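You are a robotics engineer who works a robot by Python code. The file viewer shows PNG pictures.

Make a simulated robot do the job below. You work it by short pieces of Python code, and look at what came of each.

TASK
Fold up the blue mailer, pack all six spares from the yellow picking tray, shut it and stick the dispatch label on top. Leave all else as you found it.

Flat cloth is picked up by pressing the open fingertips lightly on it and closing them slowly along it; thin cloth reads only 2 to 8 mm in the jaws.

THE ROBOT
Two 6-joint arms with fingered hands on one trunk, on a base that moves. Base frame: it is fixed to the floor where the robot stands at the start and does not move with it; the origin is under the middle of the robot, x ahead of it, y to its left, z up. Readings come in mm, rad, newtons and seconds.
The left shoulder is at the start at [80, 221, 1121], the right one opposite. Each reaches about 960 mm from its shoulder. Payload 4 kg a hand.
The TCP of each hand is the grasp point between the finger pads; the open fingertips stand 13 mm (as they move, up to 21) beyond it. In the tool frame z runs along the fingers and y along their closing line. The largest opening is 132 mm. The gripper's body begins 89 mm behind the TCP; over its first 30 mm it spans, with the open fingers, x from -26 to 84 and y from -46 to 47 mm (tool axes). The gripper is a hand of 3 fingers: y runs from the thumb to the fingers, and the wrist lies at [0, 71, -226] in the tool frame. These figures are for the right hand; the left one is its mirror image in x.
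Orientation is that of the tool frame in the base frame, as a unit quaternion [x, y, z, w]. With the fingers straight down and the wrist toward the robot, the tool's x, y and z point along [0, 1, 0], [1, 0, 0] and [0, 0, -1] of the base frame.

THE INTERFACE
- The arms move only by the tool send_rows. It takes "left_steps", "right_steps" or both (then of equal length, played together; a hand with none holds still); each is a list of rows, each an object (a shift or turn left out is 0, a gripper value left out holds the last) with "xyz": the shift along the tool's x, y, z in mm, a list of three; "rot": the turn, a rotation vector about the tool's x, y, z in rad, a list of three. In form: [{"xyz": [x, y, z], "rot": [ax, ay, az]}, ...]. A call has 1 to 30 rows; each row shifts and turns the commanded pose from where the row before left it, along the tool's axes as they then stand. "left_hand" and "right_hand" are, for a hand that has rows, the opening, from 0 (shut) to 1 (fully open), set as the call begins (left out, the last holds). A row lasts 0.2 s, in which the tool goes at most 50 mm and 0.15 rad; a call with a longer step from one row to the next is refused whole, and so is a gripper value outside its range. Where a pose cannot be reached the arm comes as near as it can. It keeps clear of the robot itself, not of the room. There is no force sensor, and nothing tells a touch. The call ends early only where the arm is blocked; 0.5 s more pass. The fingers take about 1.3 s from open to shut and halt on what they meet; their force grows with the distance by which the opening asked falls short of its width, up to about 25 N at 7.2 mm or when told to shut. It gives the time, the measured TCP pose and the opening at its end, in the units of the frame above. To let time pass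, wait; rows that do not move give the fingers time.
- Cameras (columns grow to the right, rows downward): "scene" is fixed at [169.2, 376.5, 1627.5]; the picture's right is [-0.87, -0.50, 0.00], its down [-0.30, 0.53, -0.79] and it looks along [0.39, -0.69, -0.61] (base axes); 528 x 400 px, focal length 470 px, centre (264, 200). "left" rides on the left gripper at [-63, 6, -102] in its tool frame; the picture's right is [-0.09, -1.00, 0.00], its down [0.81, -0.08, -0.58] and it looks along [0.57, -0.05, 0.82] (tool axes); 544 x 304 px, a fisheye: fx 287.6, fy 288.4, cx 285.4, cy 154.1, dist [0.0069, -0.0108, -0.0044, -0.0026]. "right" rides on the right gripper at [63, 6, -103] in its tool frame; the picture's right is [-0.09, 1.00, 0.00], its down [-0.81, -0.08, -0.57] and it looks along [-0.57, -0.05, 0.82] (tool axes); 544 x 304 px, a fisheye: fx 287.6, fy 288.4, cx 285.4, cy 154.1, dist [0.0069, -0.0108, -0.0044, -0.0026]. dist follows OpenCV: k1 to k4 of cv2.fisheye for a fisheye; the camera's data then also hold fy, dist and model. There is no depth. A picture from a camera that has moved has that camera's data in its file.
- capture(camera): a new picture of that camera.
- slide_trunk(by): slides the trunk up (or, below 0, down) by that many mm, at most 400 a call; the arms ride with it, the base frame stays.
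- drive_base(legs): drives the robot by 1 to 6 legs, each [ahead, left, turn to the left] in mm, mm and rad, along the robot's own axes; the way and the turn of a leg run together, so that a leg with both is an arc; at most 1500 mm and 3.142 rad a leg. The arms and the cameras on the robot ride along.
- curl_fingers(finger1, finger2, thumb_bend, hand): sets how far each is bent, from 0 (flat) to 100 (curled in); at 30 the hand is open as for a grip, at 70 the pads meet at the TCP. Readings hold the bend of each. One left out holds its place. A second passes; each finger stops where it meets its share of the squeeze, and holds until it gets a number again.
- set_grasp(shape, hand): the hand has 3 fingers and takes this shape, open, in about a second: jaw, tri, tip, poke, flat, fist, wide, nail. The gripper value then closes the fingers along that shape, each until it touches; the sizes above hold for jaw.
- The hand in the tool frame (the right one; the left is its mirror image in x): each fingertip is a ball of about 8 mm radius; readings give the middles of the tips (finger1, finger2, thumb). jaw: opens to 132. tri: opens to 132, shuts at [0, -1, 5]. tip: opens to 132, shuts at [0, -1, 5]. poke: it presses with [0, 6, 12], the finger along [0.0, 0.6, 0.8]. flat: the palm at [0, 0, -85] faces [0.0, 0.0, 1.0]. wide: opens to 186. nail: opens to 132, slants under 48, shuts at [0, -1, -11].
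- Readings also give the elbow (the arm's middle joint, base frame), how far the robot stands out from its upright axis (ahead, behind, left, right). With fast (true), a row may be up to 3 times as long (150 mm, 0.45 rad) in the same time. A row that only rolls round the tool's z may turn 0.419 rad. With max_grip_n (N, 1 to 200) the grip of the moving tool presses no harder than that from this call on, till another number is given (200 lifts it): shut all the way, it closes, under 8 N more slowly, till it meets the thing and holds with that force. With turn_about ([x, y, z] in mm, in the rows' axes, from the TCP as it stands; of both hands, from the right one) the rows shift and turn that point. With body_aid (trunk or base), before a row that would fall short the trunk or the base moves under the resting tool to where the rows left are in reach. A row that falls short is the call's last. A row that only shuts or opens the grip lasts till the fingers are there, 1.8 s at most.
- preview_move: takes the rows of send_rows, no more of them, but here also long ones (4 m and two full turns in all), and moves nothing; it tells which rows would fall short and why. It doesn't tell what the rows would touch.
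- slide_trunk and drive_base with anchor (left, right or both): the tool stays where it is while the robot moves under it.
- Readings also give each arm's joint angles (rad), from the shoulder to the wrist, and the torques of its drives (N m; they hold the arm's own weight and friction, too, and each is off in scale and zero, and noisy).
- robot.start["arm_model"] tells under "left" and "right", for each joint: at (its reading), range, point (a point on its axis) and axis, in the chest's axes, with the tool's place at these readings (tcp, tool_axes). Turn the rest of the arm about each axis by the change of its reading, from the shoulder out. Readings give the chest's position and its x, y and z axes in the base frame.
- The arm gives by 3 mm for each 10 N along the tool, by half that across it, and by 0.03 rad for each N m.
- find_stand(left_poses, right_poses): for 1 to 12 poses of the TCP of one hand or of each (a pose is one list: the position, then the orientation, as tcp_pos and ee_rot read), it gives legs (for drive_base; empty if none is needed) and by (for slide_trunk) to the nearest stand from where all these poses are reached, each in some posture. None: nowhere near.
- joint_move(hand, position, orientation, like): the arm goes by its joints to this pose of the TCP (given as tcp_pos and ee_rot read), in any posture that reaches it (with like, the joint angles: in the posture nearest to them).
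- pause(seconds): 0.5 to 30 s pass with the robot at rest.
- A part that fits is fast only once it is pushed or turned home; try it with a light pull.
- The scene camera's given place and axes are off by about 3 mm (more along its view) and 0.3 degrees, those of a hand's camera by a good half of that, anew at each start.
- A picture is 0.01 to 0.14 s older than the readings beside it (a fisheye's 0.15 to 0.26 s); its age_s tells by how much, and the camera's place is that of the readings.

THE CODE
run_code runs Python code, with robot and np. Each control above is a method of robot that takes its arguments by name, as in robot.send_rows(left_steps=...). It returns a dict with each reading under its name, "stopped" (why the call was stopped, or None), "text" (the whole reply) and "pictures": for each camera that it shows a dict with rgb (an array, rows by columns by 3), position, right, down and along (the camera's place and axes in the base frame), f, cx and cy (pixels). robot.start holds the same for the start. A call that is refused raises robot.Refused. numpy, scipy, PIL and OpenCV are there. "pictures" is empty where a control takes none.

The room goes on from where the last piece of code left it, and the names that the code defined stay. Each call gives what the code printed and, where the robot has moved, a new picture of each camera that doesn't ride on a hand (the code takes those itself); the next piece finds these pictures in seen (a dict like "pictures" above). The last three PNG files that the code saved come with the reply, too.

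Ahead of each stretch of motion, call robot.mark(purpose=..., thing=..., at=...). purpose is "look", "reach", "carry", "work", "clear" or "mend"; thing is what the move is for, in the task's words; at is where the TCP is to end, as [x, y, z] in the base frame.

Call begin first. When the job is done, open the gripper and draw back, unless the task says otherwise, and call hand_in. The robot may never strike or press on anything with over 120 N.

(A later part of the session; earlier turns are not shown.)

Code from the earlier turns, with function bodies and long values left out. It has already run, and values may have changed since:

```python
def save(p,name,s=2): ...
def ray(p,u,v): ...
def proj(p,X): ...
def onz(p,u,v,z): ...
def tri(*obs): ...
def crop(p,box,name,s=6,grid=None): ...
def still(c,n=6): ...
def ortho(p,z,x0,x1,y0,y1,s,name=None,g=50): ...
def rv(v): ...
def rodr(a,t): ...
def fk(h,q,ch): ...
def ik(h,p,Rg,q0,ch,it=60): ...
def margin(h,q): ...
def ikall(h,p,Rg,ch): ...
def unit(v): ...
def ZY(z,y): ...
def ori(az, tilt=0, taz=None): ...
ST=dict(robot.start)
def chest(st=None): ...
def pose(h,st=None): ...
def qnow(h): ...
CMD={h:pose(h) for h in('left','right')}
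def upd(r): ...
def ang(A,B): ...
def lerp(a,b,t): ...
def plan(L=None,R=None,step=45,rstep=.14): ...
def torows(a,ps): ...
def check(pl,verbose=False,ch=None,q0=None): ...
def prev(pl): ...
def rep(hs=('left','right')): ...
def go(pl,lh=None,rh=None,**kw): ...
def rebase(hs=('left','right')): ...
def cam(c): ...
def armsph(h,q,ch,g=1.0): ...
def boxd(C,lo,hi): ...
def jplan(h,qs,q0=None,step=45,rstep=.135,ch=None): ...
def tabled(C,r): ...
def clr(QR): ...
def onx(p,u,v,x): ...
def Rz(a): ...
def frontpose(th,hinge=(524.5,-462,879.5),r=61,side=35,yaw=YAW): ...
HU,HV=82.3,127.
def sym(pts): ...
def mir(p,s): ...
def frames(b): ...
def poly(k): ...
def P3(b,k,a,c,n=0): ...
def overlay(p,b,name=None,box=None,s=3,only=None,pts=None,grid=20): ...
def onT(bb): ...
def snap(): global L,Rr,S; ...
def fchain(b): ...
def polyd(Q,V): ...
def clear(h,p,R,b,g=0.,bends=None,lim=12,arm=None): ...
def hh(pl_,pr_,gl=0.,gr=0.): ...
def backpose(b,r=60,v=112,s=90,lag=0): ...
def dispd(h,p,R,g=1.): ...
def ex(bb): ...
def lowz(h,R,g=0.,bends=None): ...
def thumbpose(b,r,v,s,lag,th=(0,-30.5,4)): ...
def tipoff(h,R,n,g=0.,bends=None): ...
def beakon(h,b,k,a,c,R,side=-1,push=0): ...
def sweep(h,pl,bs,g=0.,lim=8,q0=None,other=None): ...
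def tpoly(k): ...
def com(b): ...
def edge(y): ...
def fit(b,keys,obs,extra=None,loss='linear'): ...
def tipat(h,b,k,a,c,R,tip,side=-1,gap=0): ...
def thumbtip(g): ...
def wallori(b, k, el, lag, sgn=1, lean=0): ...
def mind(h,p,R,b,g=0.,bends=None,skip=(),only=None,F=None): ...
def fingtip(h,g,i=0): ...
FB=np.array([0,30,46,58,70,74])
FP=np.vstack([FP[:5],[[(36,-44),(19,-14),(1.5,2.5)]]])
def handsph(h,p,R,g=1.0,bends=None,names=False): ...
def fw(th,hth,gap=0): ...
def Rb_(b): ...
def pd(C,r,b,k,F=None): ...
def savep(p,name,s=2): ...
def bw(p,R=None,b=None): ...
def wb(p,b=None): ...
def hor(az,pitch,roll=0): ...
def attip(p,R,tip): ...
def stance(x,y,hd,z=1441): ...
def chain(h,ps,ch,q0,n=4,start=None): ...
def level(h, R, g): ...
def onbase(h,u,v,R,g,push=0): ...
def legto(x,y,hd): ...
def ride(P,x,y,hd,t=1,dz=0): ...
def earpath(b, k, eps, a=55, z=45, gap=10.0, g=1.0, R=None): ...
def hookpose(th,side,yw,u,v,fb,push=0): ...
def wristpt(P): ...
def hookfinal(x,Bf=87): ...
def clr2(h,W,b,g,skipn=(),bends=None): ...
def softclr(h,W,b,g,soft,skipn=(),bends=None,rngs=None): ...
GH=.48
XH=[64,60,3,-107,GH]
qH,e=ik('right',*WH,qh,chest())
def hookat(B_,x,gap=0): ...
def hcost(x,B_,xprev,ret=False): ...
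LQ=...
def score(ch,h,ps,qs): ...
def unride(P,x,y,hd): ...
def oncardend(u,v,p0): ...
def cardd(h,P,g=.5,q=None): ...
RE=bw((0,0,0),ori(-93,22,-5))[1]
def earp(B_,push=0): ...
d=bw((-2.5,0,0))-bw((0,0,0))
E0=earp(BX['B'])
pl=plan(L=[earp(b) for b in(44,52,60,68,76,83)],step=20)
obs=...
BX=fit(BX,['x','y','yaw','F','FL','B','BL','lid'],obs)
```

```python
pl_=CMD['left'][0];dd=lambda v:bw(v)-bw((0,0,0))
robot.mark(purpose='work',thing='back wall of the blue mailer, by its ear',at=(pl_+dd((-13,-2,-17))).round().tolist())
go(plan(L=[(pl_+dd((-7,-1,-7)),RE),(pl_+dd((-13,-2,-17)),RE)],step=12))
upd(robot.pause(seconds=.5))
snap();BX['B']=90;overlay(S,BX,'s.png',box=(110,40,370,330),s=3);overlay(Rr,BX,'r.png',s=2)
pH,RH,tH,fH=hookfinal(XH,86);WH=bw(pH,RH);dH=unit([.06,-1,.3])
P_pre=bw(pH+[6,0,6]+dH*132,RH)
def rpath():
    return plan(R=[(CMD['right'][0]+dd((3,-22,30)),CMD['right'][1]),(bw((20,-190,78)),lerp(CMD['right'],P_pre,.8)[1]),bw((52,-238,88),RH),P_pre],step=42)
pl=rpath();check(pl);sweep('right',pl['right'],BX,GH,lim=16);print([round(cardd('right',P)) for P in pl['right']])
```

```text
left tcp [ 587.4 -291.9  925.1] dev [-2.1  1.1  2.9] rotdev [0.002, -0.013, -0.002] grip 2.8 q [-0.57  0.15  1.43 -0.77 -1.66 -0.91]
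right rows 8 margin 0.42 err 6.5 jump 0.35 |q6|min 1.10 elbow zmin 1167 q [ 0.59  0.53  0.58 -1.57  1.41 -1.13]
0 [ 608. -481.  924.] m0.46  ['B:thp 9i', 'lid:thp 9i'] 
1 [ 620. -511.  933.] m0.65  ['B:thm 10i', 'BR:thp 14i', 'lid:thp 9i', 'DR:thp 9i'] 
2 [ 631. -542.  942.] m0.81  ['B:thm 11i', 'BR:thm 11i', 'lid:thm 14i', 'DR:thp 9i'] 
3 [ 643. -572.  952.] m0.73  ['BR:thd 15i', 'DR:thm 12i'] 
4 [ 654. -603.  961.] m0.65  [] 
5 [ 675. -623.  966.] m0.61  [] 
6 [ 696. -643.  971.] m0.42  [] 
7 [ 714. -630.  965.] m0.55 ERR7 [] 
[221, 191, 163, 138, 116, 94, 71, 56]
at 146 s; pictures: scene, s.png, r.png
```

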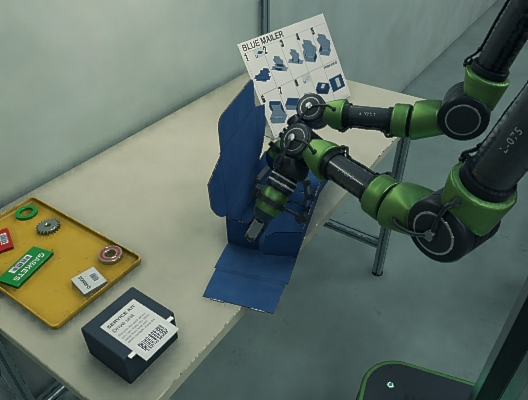

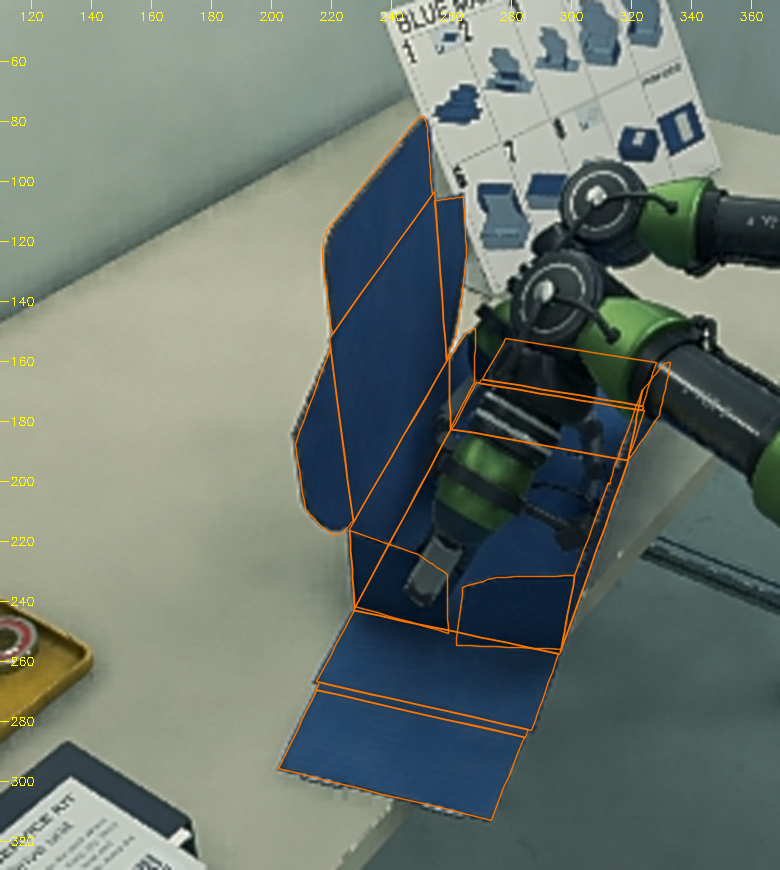

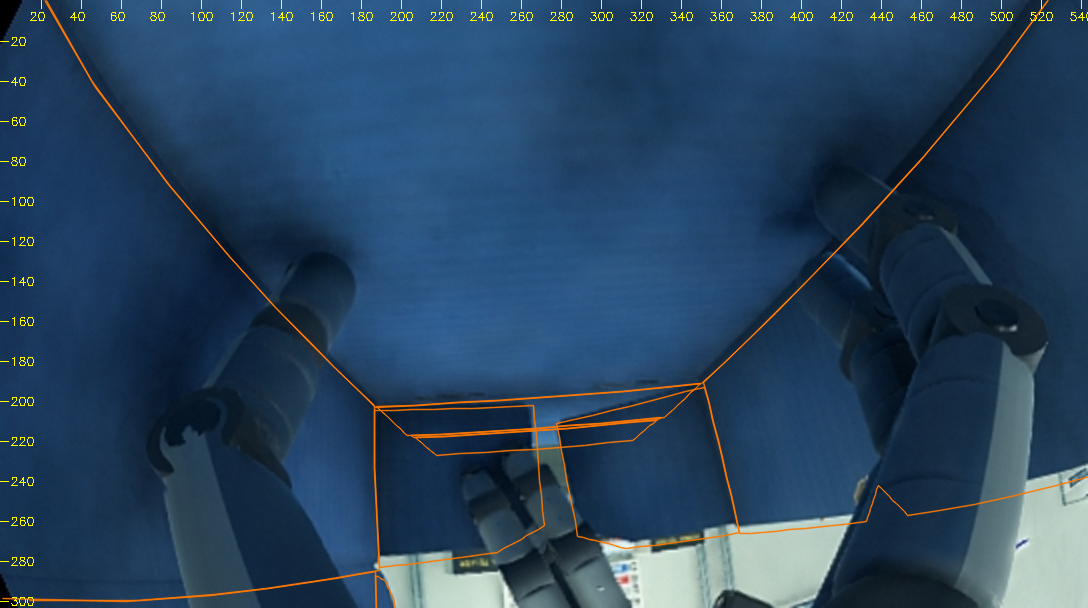

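```python
BX['lid']=-3
for dy in(0,-4,-8):
  for dz in(.3,.22):
    dH=unit([.06,-1,dz]);o=[];q=qH
    for s in(0,20,40,60,80,105,130):
        R=Rz(np.radians(dy*min(1,s/100)))@RH;tip=tH+[6,0,6]+dH*s;W=bw(*attip(tip,R,thumbtip(GH)));c=clr2('right',W,BX,GH);k=min(c,key=c.get);q,e=ik('right',*W,qH,chest());o.append('%s%.0f q%.2f e%.0f'%(k,c[k],q[2],e))
    print(dy,dz,o)
```

```text
0 0.3 ['DR-1 q0.62 e0', 'DR9 q0.60 e0', 'BR12 q0.56 e0', 'BR13 q0.51 e0', 'BR16 q0.44 e0', 'BR24 q0.21 e0', 'BR38 q0.03 e6']
0 0.22 ['DR-1 q0.62 e0', 'DR9 q0.58 e0', 'BR12 q0.52 e0', 'BR13 q0.44 e0', 'BR15 q0.22 e0', 'BR21 q0.25 e13', 'BR33 q0.03 e17']
-4 0.3 ['DR-1 q0.62 e0', 'DR8 q0.63 e0', 'BR12 q0.63 e0', 'BR13 q0.62 e0', 'BR16 q0.61 e0', 'BR24 q0.58 e0', 'BR37 q0.47 e0']
-4 0.22 ['DR-1 q0.62 e0', 'DR9 q0.61 e0', 'BR12 q0.60 e0', 'BR13 q0.57 e0', 'BR15 q0.54 e0', 'BR21 q0.46 e0', 'BR33 q0.12 e1']
-8 0.3 ['DR-1 q0.62 e0', 'DR7 q0.66 e0', 'BR12 q0.69 e0', 'BR13 q0.71 e0', 'BR16 q0.73 e0', 'BR24 q0.73 e0', 'BR35 q0.67 e0']
-8 0.22 ['DR-1 q0.62 e0', 'DR8 q0.64 e0', 'BR12 q0.66 e0', 'BR13 q0.67 e0', 'BR15 q0.67 e0', 'BR21 q0.65 e0', 'BR33 q0.56 e0']
at 146 s; pictures: none, as the robot has not moved
```

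```python
dH=unit([.06,-1,.28])
def hookin(s,off=(5,0,6)): return bw(*attip(tH+np.array(off)+dH*s,Rz(np.radians(-6*min(1,s/100)))@RH,thumbtip(GH)))
P_pre=hookin(124)
pl=plan(R=[(CMD['right'][0]+dd((0,-22,30)),CMD['right'][1]),(bw((15,-190,76)),lerp(CMD['right'],P_pre,.8)[1]),(bw((48,-234,84)),P_pre[1]),P_pre],step=42)
check(pl);sweep('right',pl['right'],BX,GH,lim=14);print([round(cardd('right',P)) for P in pl['right']])
robot.mark(purpose='reach',thing='back wall and base of the blue mailer',at=WH[0].round().tolist())
go(pl,rh=GH);rep(['left'])
snap();overlay(S,BX,'s.png',box=(110,40,370,330),s=3);overlay(Rr,BX,'r.png',s=2);overlay(L,BX,'l.png',s=2)
```

```text
right rows 8 margin 0.46 err 0.1 jump 0.22 |q6|min 1.10 elbow zmin 1166 q [ 0.58  0.5   0.59 -1.51  1.32 -1.16]
0 [ 605. -482.  924.] m0.46  ['B:thp 12i', 'lid:thp 12i'] 
1 [ 616. -512.  933.] m0.64  ['lid:thp 13i', 'DR:thp 13i'] 
2 [ 627. -543.  941.] m0.82  [] 
3 [ 638. -573.  950.] m0.79  [] 
4 [ 649. -604.  959.] m0.71  [] 
5 [ 670. -622.  963.] m0.68  [] 
6 [ 691. -640.  967.] m0.65  [] 
7 [ 710. -620.  960.] m0.55  [] 
[222, 194, 168, 145, 127, 105, 84, 69]
right tcp [ 709.9 -619.1  962.5] dev [-0.1  0.9  2.3] rotdev [0.001, -0.002, 0.003] grip 63.9 q [ 0.58  0.46  0.67 -1.52  1.32 -1.12]
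left tcp [ 588.1 -291.4  924.2] dev [-1.4  1.6  2. ] rotdev [0.001, -0.011, -0.0] grip 2.4 q [-0.57  0.15  1.42 -0.77 -1.65 -0.91]
at 149 s; pictures: scene, s.png, r.png, l.png
```

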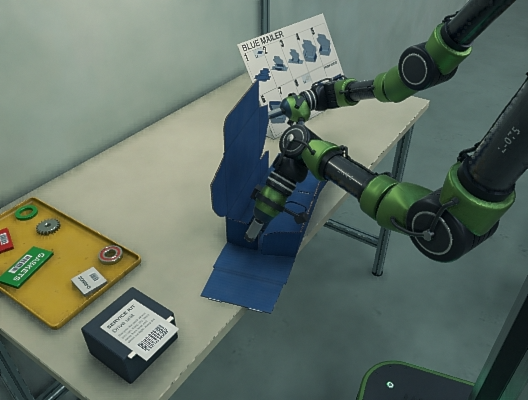

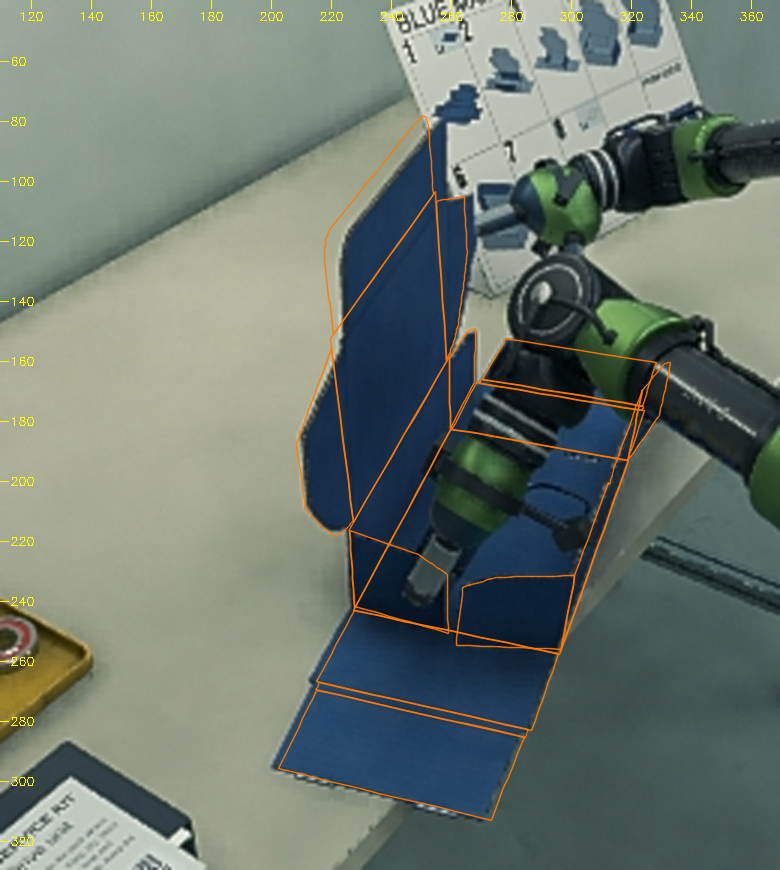

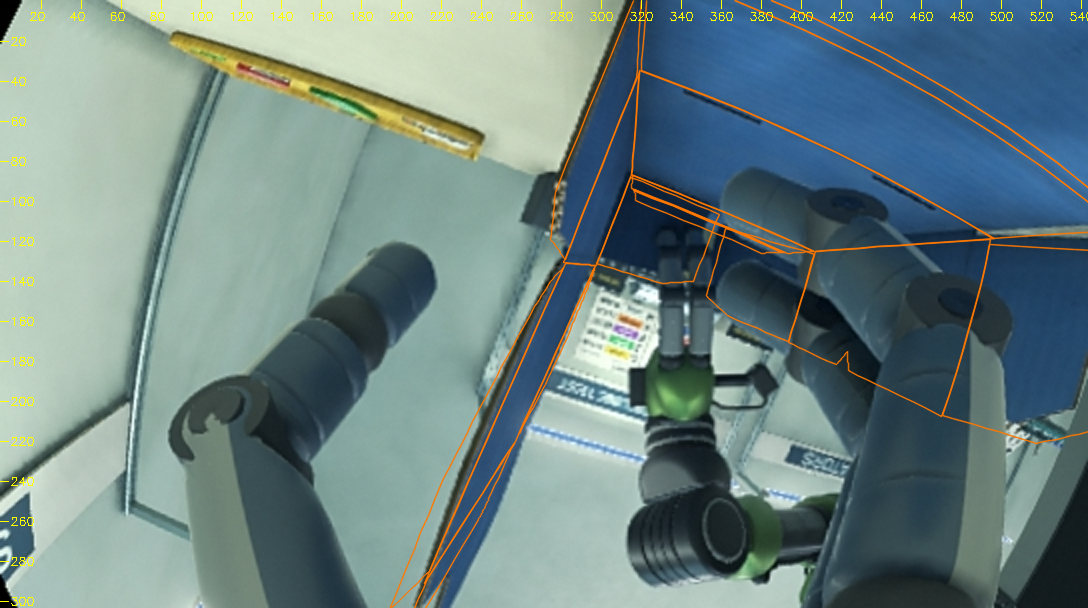

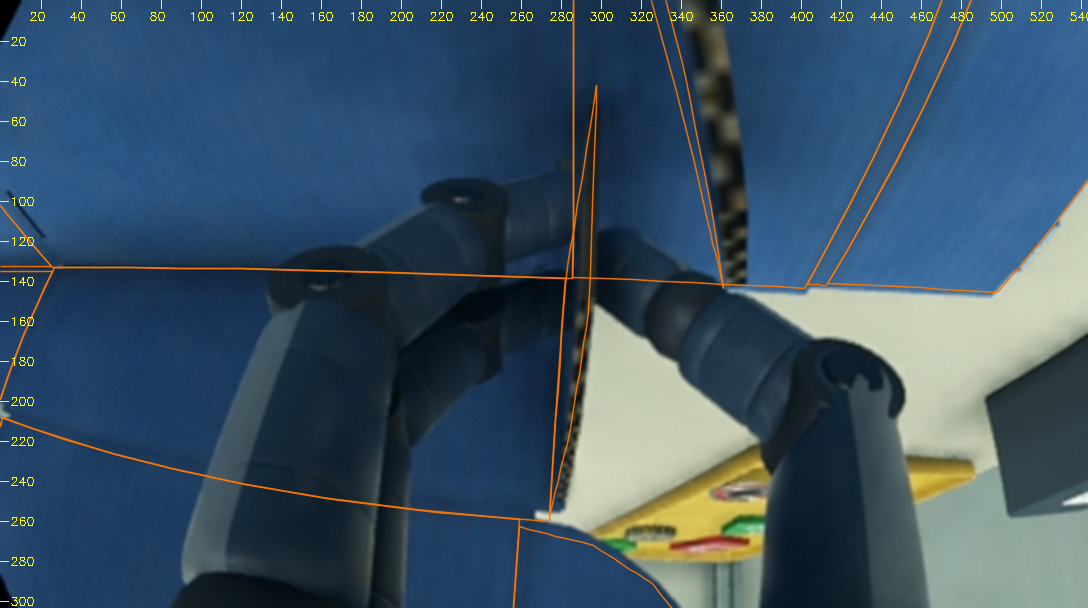

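```python
BX['lid']=0
WHp=hookin(0,(-1.5,0,-5.5))
pl=plan(R=[hookin(s) for s in(85,45,12)]+[hookin(0,(1,0,3)),WHp],step=[42,42,35,14,5]);check(pl)
go(pl);rep(['left']);print(ST['right_bend'],ST['right_fingertips'])
snap();overlay(S,BX,'s.png',box=(110,40,370,330),s=3);overlay(Rr,BX,'r.png',s=2);overlay(L,BX,'l.png',s=2)
```

```text
right rows 6 margin 0.55 err 0.0 jump 0.07 |q6|min 1.24 elbow zmin 1202 q [ 0.38  0.4   0.59 -1.43  1.25 -1.27]
right tcp [ 671.5 -509.7  919.5] dev [0.1 0.8 4.1] rotdev [0.003, 0.005, -0.003] grip 63.8 q [ 0.38  0.36  0.68 -1.45  1.24 -1.22]
left tcp [ 588.  -291.4  924. ] dev [-1.5  1.6  1.8] rotdev [0.001, -0.011, -0.0] grip 2.4 q [-0.57  0.15  1.42 -0.77 -1.65 -0.9 ]
[51.0, 51.0, 51.0] [[12.5, 38.4, 5.4], [-12.2, 40.0, 5.7], [0.4, -41.7, 4.2]]
at 150 s; pictures: scene, s.png, r.png, l.png
```

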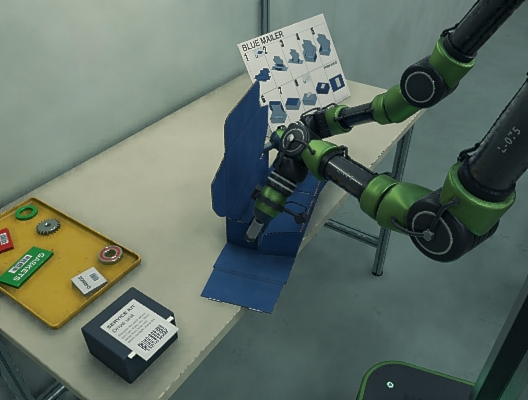

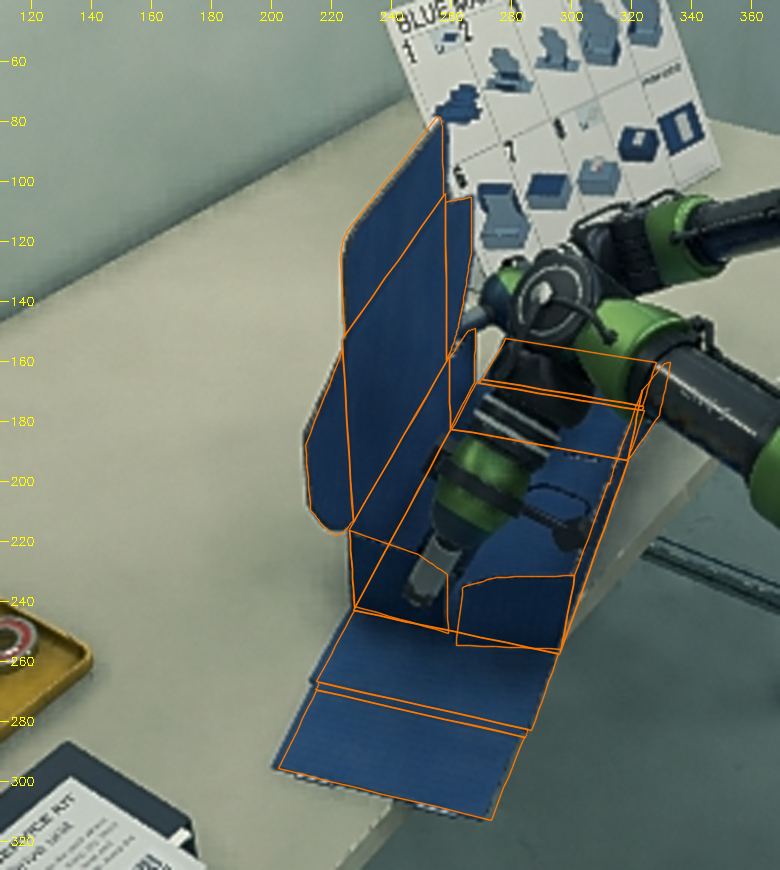

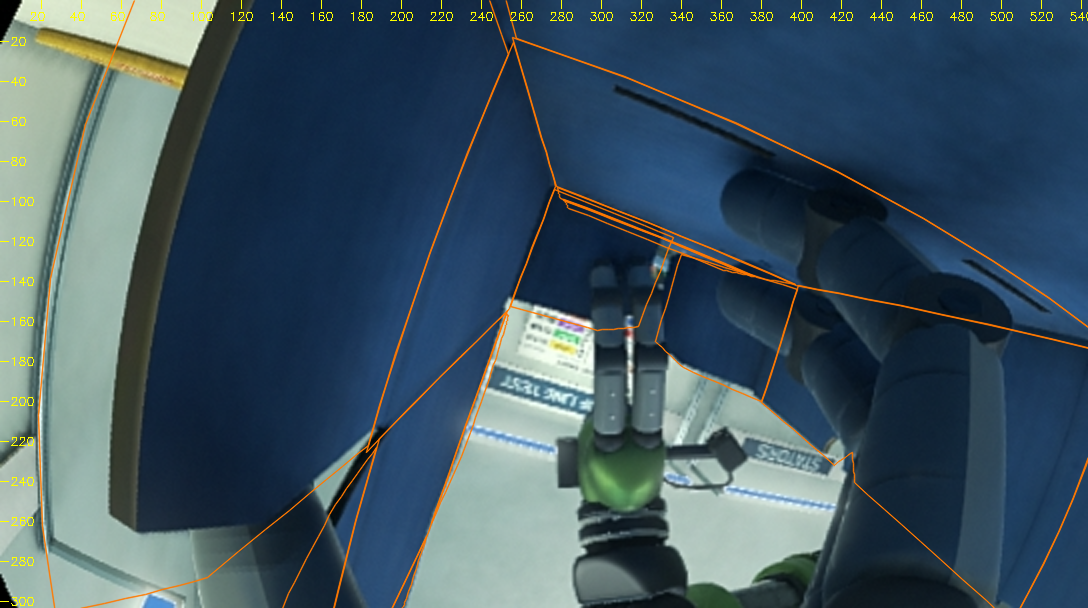

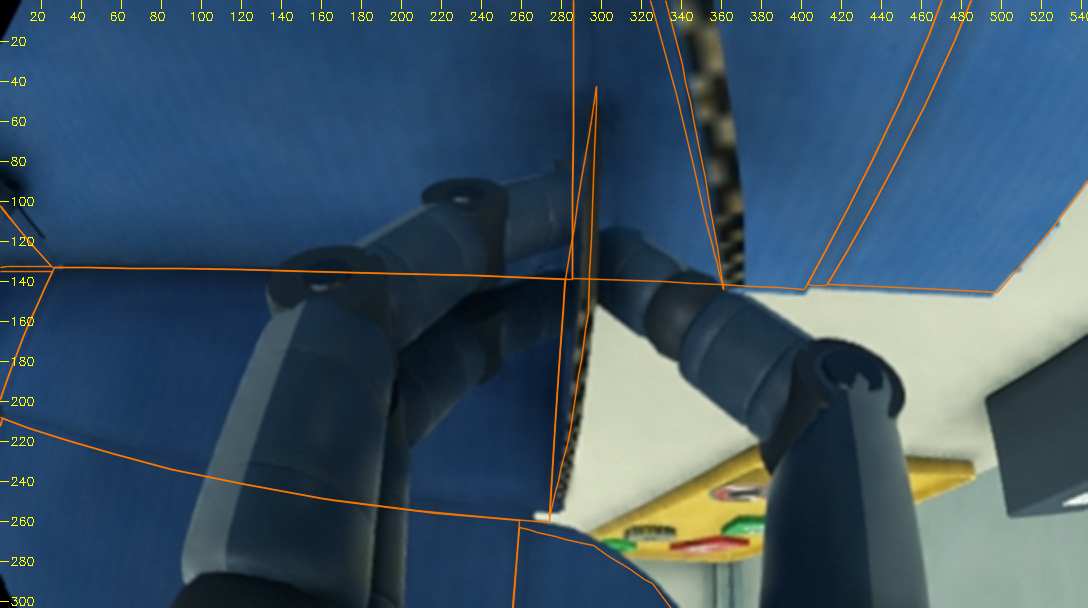

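```python
BX=fit(BX,['x','y','yaw'],[(S,'IL',77,-76,200.6,295.5),(S,'IL',77,76,272,313),(S,'OL',80,-81.5,212.6,267),(L,'IL',77,-76,496,146.5),(L,'OL',80,-81.5,403,146),(Rr,'B',0,-124.5,254,17)])
print([round(float(wb([edge(y),y,883])[0])) for y in(-300,-250,-200,-150,-100)],[round(float(wb([edge(y),y,883])[1])) for y in(-300,-250,-200,-150,-100)])
GS=.76
def fmid(g): c=fchain(70-40*g)[2];return (0,c[0],c[1])
def flapstate(th,be): return dict(BX,B=88,OL=th,SL=be/2,IL=be/2,FL=max(BX['FL'],min(90,th)),BL=max(BX['BL'],min(90,th)))
def fingat(th,be,u,R,a=50,gap=0,g=GS):
    b=flapstate(th,be);return attip(P3(b,'IL',a,-u,-9.2-gap),bw((0,0,0),R)[1],fmid(g))
SC=[(0,0,-48,hor(-80,-5),9),(12,4,-50,hor(-80,-5),0),(25,12,-52,hor(-80,-5),0),(38,20,-54,hor(-82,-5),0),(50,27,-54,hor(-84,-3),0),(60,30,-40,hor(-86,0),0),(70,28,-15,hor(-88,0),0),(80,22,0,hor(-90,5),0)]
q=LQ[1]
for th,be,u,R,gp in SC:
    P=fingat(th,be,u,R,gap=gp);q,e=ik('left',*P,q,chest());print(th,wb(P[0]).round(),q,round(e),clear('left',*P,flapstate(th,be),GS,lim=22,arm=q),round(dispd('left',*P,GS)))
```

```text
{'x': 593.6, 'y': -421.0, 'yaw': 12.7} res [0.2 0.4 1.1 0.7 1.  1.8]
[-56, -41, -26, -11, 4] [137, 184, 232, 280, 328]
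0 [-48. 264. -76.] [ 0.52  0.48  0.03  0.96 -1.15 -2.56] 54 ['IL:f1m 6o'] 92
12 [-50. 263. -35.] [ 0.52  0.51  0.03  0.99 -1.18 -2.56] 20 ['IL:f1tip -1o'] 69
25 [-52. 251.   2.] [ 0.51  2.16  0.03  1.02 -1.57 -3.  ] 1109 ['IL:f1tip -1o'] 61
38 [-54. 229.  34.] [ 0.49  2.16  0.03  1.11 -1.79 -3.  ] 1080 ['IL:f1tip -1o'] 62
50 [-54. 204.  57.] [ 0.45  2.16  0.03  1.3  -1.95 -3.  ] 1093 ['IL:f1tip -1o'] 70
60 [-40. 183.  69.] [ 0.39  2.16  0.03  1.57 -2.01 -3.  ] 1136 ['IL:f1tip -1o', 'table:thm -1'] 61
70 [-15. 162.  76.] [ 0.33  2.16  0.03  1.83 -2.01 -3.  ] 1185 ['FL:thtip 0o', 'OL:thtip 13o', 'IL:f1tip -0o', 'table:thm 6'] 40
80 [ -0. 149.  80.] [ 0.28  2.16  0.03  2.08 -2.01 -3.  ] 1241 ['FL:thtip 4o', 'BL:thtip 8o', 'OL:thtip 9o', 'IL:f1tip -0o', 'table:thm 12'] 48
at 150 s; pictures: none, as the robot has not moved
```

```python
def thumbpol(ths,r,u,R,gap=0,g=GS):
    t=np.radians(ths);o=9.2+gap
    return bw(*attip((u,HV+r*np.cos(t)+o*np.sin(t),r*np.sin(t)-o*np.cos(t)),R,thumbtip(g)))
TS=[(0,137,-45,hor(-80,3),10),(10,137,-43,hor(-81,3),0),(22,135,-30,hor(-83,3),0),(35,131,-15,hor(-85,2),0),(47,127,-3,hor(-87,0),0),(59,120,6,hor(-89,-2),0),(71,106,8,hor(-90,-4),0),(81,84,8,hor(-90,-6),0),(89,58,8,hor(-90,-7),0),(90,40,8,hor(-90,-7),0)]
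q=LQ[1]
for th,r,u,R,gp in TS:
    P=thumbpol(th,r,u,R,gp);q,e=ik('left',*P,q,chest());print(th,wb(P[0]).round(),q,round(e),clear('left',*P,flapstate(th,0),GS,lim=22,arm=q),round(dispd('left',*P,GS)))
def rollpose(be,a=52,ht=26,u=8,th=90,az=-90):
    b=dict(flapstate(th,be),x=0,y=0,z=0,yaw=0);f=P3(b,'IL',a,-u,-9.2);t=P3(b,'OL',ht,-u,-9.2)
    d=f-t;D=np.linalg.norm(d);pitch=np.degrees(np.arctan2(-d[1],d[2]));g=max(0,(70-np.interp(D/2-.5,FP[::-1,2,0],np.array(FB)[::-1]))/40)
    R=hor(az,pitch);return bw(*attip(t,R,thumbtip(g))),g,pitch,D
for be in(0,30,60,90,115,140,160,180):
    P,g,pi,D=rollpose(be);q,e=ik('left',*P,q,chest());print(be,'g%.2f p%.0f D%.0f'%(g,pi,D),wb(P[0]).round(),q,round(e),clear('left',*P,flapstate(90,be),g,lim=15,arm=q),hh(P,WHp,g,GH)[0])
```

```text
0 [-45. 266.  39.] [ 0.5   0.09  1.1   0.79 -1.49 -2.03] 0 ['IL:thm 9o'] 55
10 [-43. 265.  73.] [ 0.49  0.06  1.24  0.78 -1.58 -1.95] 0 ['IL:thtip -0o'] 52
22 [-30. 258. 100.] [ 0.45  0.08  1.3   0.78 -1.64 -1.89] 0 ['IL:thtip -0o'] 44
35 [-15. 243. 126.] [ 0.4   0.11  1.33  0.81 -1.67 -1.84] 0 ['IL:thtip -0o'] 49
47 [ -3. 225. 144.] [ 0.36  0.14  1.32  0.85 -1.69 -1.81] 0 ['IL:thtip 0o'] 53
59 [  6. 204. 156.] [ 0.3   0.17  1.29  0.88 -1.69 -1.79] 0 ['IL:thtip -0o'] 62
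71 [  8. 179. 155.] [ 0.25  0.18  1.25  0.92 -1.65 -1.79] 0 ['OL:thtip 18o', 'SL:thtip 11o', 'IL:thtip 0o'] 64
81 [  8. 160. 138.] [ 0.21  0.19  1.17  0.96 -1.58 -1.83] 0 ['FL:thtip 16o', 'BL:thtip 14o', 'OL:thtip 1o', 'SL:thtip 0o', 'IL:thtip 1o'] 54
89 [  8. 149. 115.] [ 0.19  0.22  1.04  0.98 -1.51 -1.9 ] 0 ['FL:thtip 11o', 'BL:thtip 2o', 'OL:thtip 0o', 'SL:thtip 15o', 'IL:f1tip 14o'] 33
90 [  8. 148.  97.] [ 0.19  0.25  0.94  0.99 -1.47 -1.96] 0 ['FL:thtip 10o', 'BL:thtip 2o', 'OL:thtip -0o', 'IL:f1tip 14o'] 16
0 g0.74 p-0 D114 [  8. 141.  82.] [ 0.15  0.22  1.02  0.88 -1.44 -1.88] 0 ['FL:thtip 9o', 'BL:thtip 2o', 'OL:thtip -0o', 'IL:f1tip -0o', 'table:thm 13'] 217
30 g0.75 p15 D115 [  8. 127.  82.] [ 0.06  0.16  1.28  0.62 -1.47 -1.65] 0 ['FL:thtip 9o', 'BL:thtip 3o', 'OL:thtip -0o', 'IL:f1tip -0o'] 217
60 g0.70 p29 D109 [  8. 114.  75.] [-0.06  0.14  1.42  0.36 -1.52 -1.47] 0 ['FL:thtip 9o', 'BL:thtip 2o', 'OL:thtip -0o', 'IL:f1tip -1o'] 188
90 g0.60 p44 D95 [  8. 107.  63.] [-0.18  0.17  1.46  0.1  -1.6  -1.33] 0 ['FL:thtip 9o', 'BL:thtip 2o', 'OL:thtip -0o', 'IL:f1tip -1o'] 165
115 g0.48 p56 D80 [  8. 106.  52.] [-0.28  0.2   1.43 -0.1  -1.67 -1.24] 0 ['FL:thtip 9o', 'BL:thtip 3o', 'OL:thtip 0o', 'IL:f2tip -1o'] 157
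140 g0.33 p68 D61 [  8. 110.  42.] [-0.37  0.25  1.36 -0.29 -1.74 -1.17] 0 ['FL:thtip 9o', 'BL:thtip 2o', 'OL:thtip -0o', 'IL:f2tip -1o'] 161
160 g0.20 p77 D44 [  8. 116.  36.] [-0.43  0.29  1.28 -0.43 -1.8  -1.13] 0 ['FL:thtip 9o', 'BL:thtip 3o', 'OL:thtip -0o', 'IL:f1tip -1o'] 167
180 g0.07 p86 D26 [  8. 124.  32.] [-0.48  0.34  1.2  -0.55 -1.84 -1.1 ] 0 ['FL:f1tip 4i', 'BL:thtip 3o', 'OL:thtip -0o', 'IL:f1tip -1o'] 173
at 150 s; pictures: none, as the robot has not moved
```

```python
Ps=thumbpol(*TS[0][:4],TS[0][4]);Pa=(Ps[0]+dd((-22,50,0)),Ps[1])
c=CMD['left']
WHp=hookin(0,(-1.5,0,-7.5))
pl=plan(L=[(c[0]+dd((-14,6,40)),c[1]),(c[0]+dd((-30,30,80)),lerp(c,Pa,.08)[1]),(bw((-62,290,105)),lerp(c,Pa,.7)[1]),Pa,Ps],R=[WHp,None,None,None,None],step=[22,42,45,40,28]);check({'left':pl['left']})
q=qnow('left')
for i,P in enumerate(pl['left']):
    g=min(GS,.13+i*.16);q,e=ik('left',*P,q,chest());print(i,wb(P[0]).round(),clear('left',*P,BX,g,lim=12,arm=q),round(dispd('left',*P,g)))
```

```text
left rows 17 margin 0.23 err 0.1 jump 0.23 |q6|min 1.49 elbow zmin 1160 q [ 0.5   0.09  1.1   0.79 -1.49 -2.03]
0 [ 17. 129.  59.] ['BL:thtip 5o'] 199
1 [ 10. 132.  79.] [] 197
2 [  2. 144.  99.] [] 184
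3 [ -6. 156. 119.] [] 170
4 [-14. 175. 117.] [] 148
5 [-22. 194. 115.] [] 132
6 [-30. 213. 113.] [] 119
7 [-38. 232. 111.] [] 109
8 [-46. 252. 109.] [] 102
9 [-54. 271. 107.] [] 99
10 [-62. 290. 105.] [] 102
11 [-63. 296.  88.] [] 102
12 [-65. 303.  72.] [] 90
13 [-66. 309.  55.] [] 86
14 [-67. 316.  39.] [] 88
15 [-56. 291.  39.] ['IL:thtip 10o'] 72
16 [-45. 266.  39.] ['IL:thm 9o'] 55
at 150 s; pictures: none, as the robot has not moved
```

```python
robot.mark(purpose='reach',thing='left side flap of the blue mailer',at=Ps[0].round().tolist())
t0=ST['time'];go({'left':[CMD['left']],'right':[WHp]},lh=.2);print(ST['time']-t0)
snap();overlay(S,BX,'s0.png',box=(110,40,370,330),s=3)
if ST['left_grip_width']>12:
    go({'left':pl['left']},lh=GS);rep(['right'])
snap();overlay(S,BX,'s.png',box=(110,40,370,330),s=3);overlay(Rr,BX,'r.png',s=2);overlay(L,BX,'l.png',s=2)
```

```text
left tcp [ 588.2 -290.7  921.3] dev [-1.3  2.3 -0.9] rotdev [-0.002, -0.001, 0.001] grip 11.0 q [-0.57  0.15  1.41 -0.76 -1.65 -0.91]
right tcp [ 672.5 -509.8  918.4] dev [-0.  -0.2  5. ] rotdev [0.001, 0.015, -0.002] grip 64.7 q [ 0.38  0.37  0.66 -1.45  1.23 -1.21]
0.799999999999983
at 151 s; pictures: scene, s.png, r.png, l.png
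```

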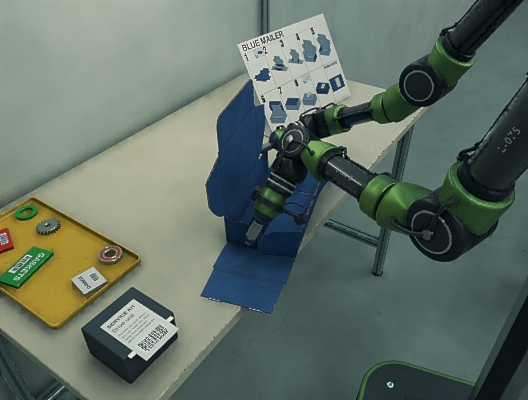

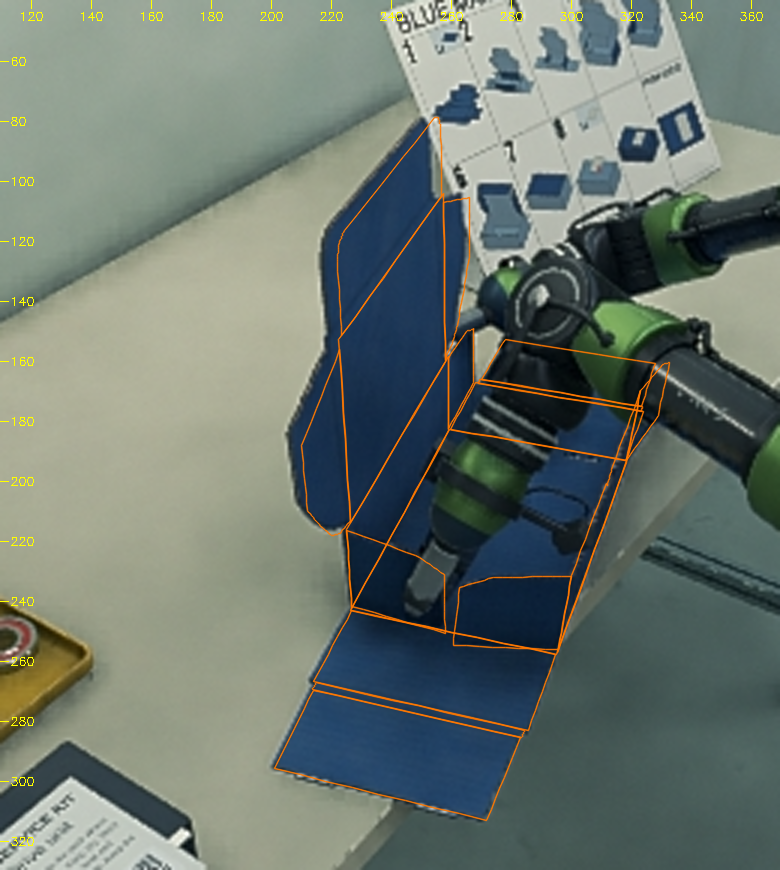

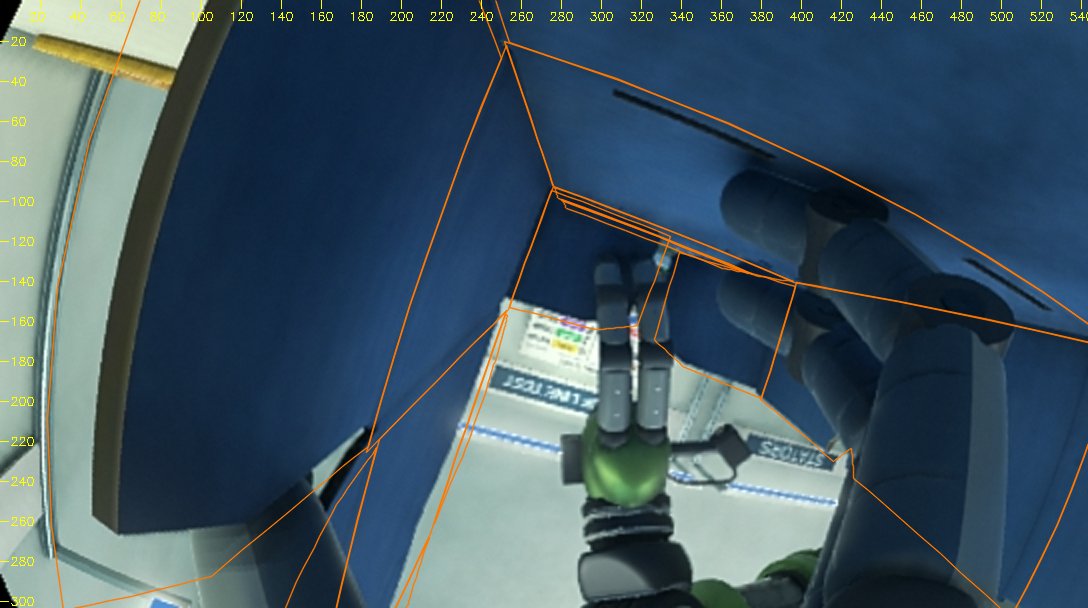

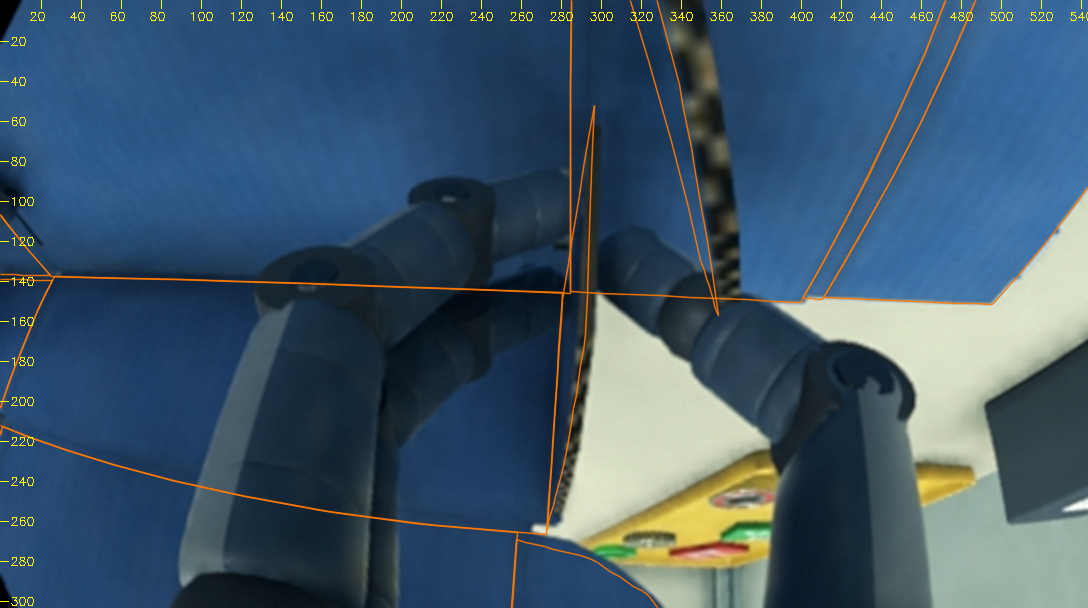

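```python
BX['B']=87;BX['lid']=-1
t0=ST['time'];go({'left':pl['left']},lh=GS);rep(['right']);print(ST['time']-t0)
snap();overlay(S,BX,'s.png',box=(110,40,370,370),s=3);overlay(Rr,BX,'r.png',s=2);overlay(L,BX,'l.png',s=2)
```

```text
left tcp [ 488.3 -168.   918.3] dev [-2.5  3.6 -3.3] rotdev [-0.005, 0.0, -0.006] grip 99.8 q [ 0.51  0.09  1.09  0.78 -1.5  -2.04]
right tcp [ 673.1 -509.5  919.2] dev [0.6 0.1 5.8] rotdev [-0.005, 0.014, -0.0] grip 63.1 q [ 0.38  0.37  0.66 -1.45  1.23 -1.22]
4.200000000000017
at 155 s; pictures: scene, s.png, r.png, l.png
```

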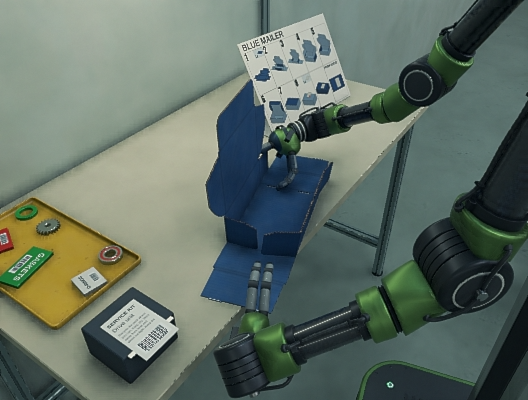

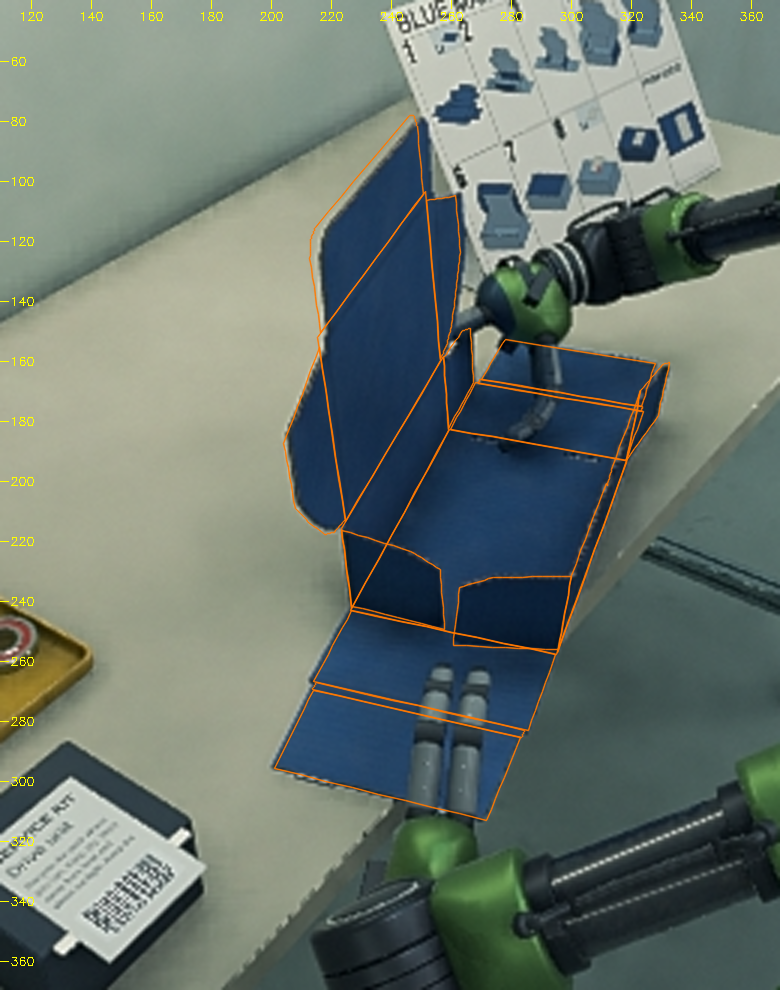

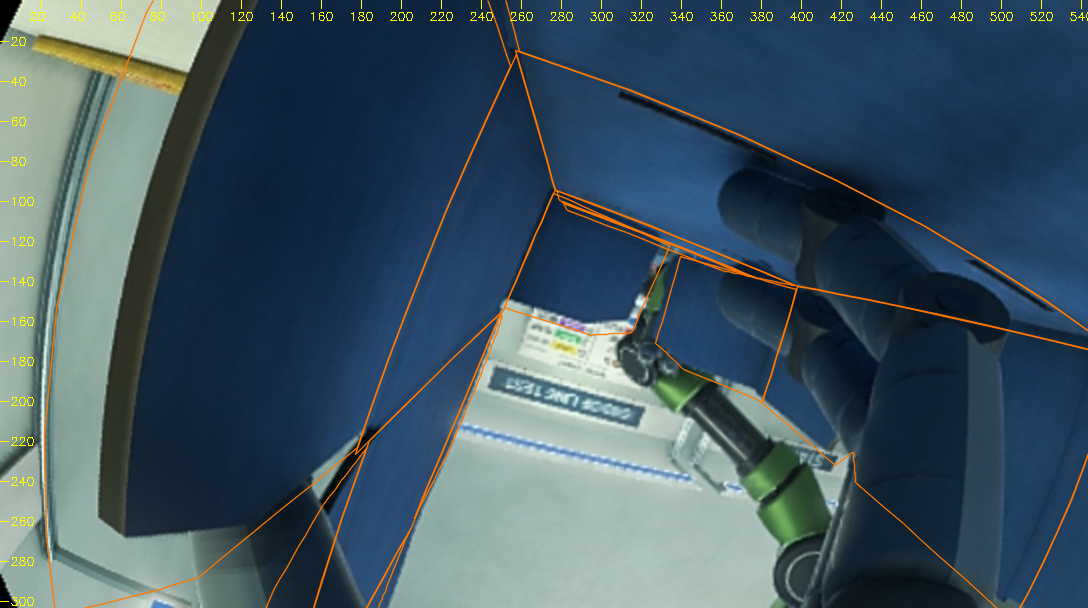

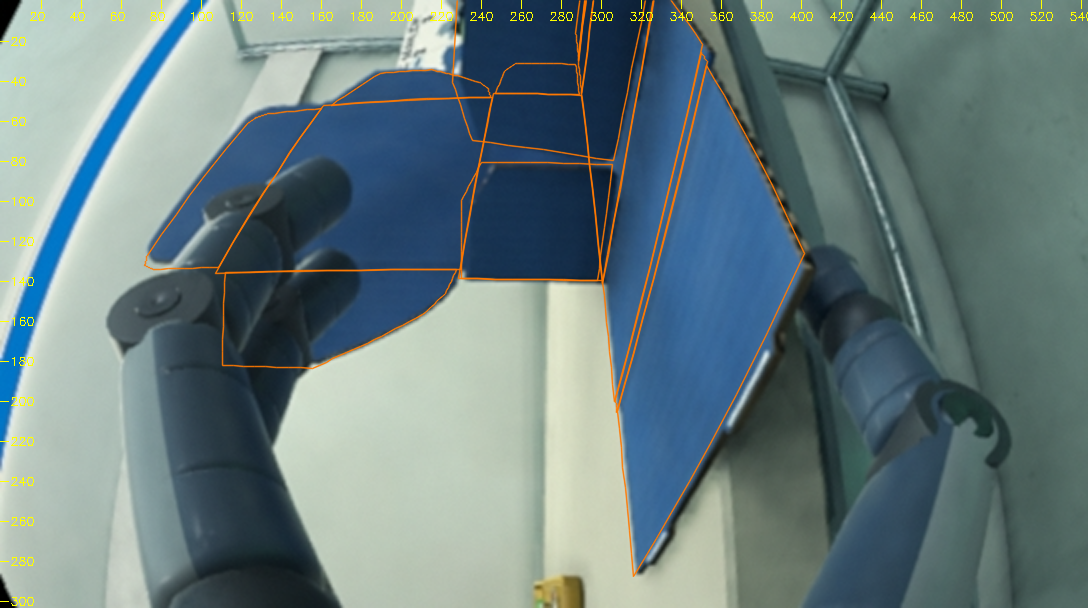

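```python
robot.mark(purpose='work',thing='left side wall of the blue mailer',at=rollpose(180)[0][0].round().tolist())
pl=plan(L=[thumbpol(*t) for t in TS[1:5]],step=20);go(pl);rep(['right'])
snap();b=flapstate(40,15);b['FL']=78;overlay(S,b,'s.png',box=(110,40,370,370),s=3);overlay(Rr,b,'r.png',s=2);overlay(L,b,'l.png',s=2)
```

```text
left tcp [ 539.5 -199.5 1025.6] dev [-1.3  2.4 -1.6] rotdev [0.001, 0.006, -0.002] grip 99.3 q [ 0.36  0.13  1.34  0.84 -1.7  -1.81]
right tcp [ 673.6 -509.5  919.6] dev [1.1 0.1 6.2] rotdev [-0.001, 0.014, -0.003] grip 63.3 q [ 0.38  0.37  0.66 -1.45  1.23 -1.22]
at 157 s; pictures: scene, s.png, r.png, l.png
```

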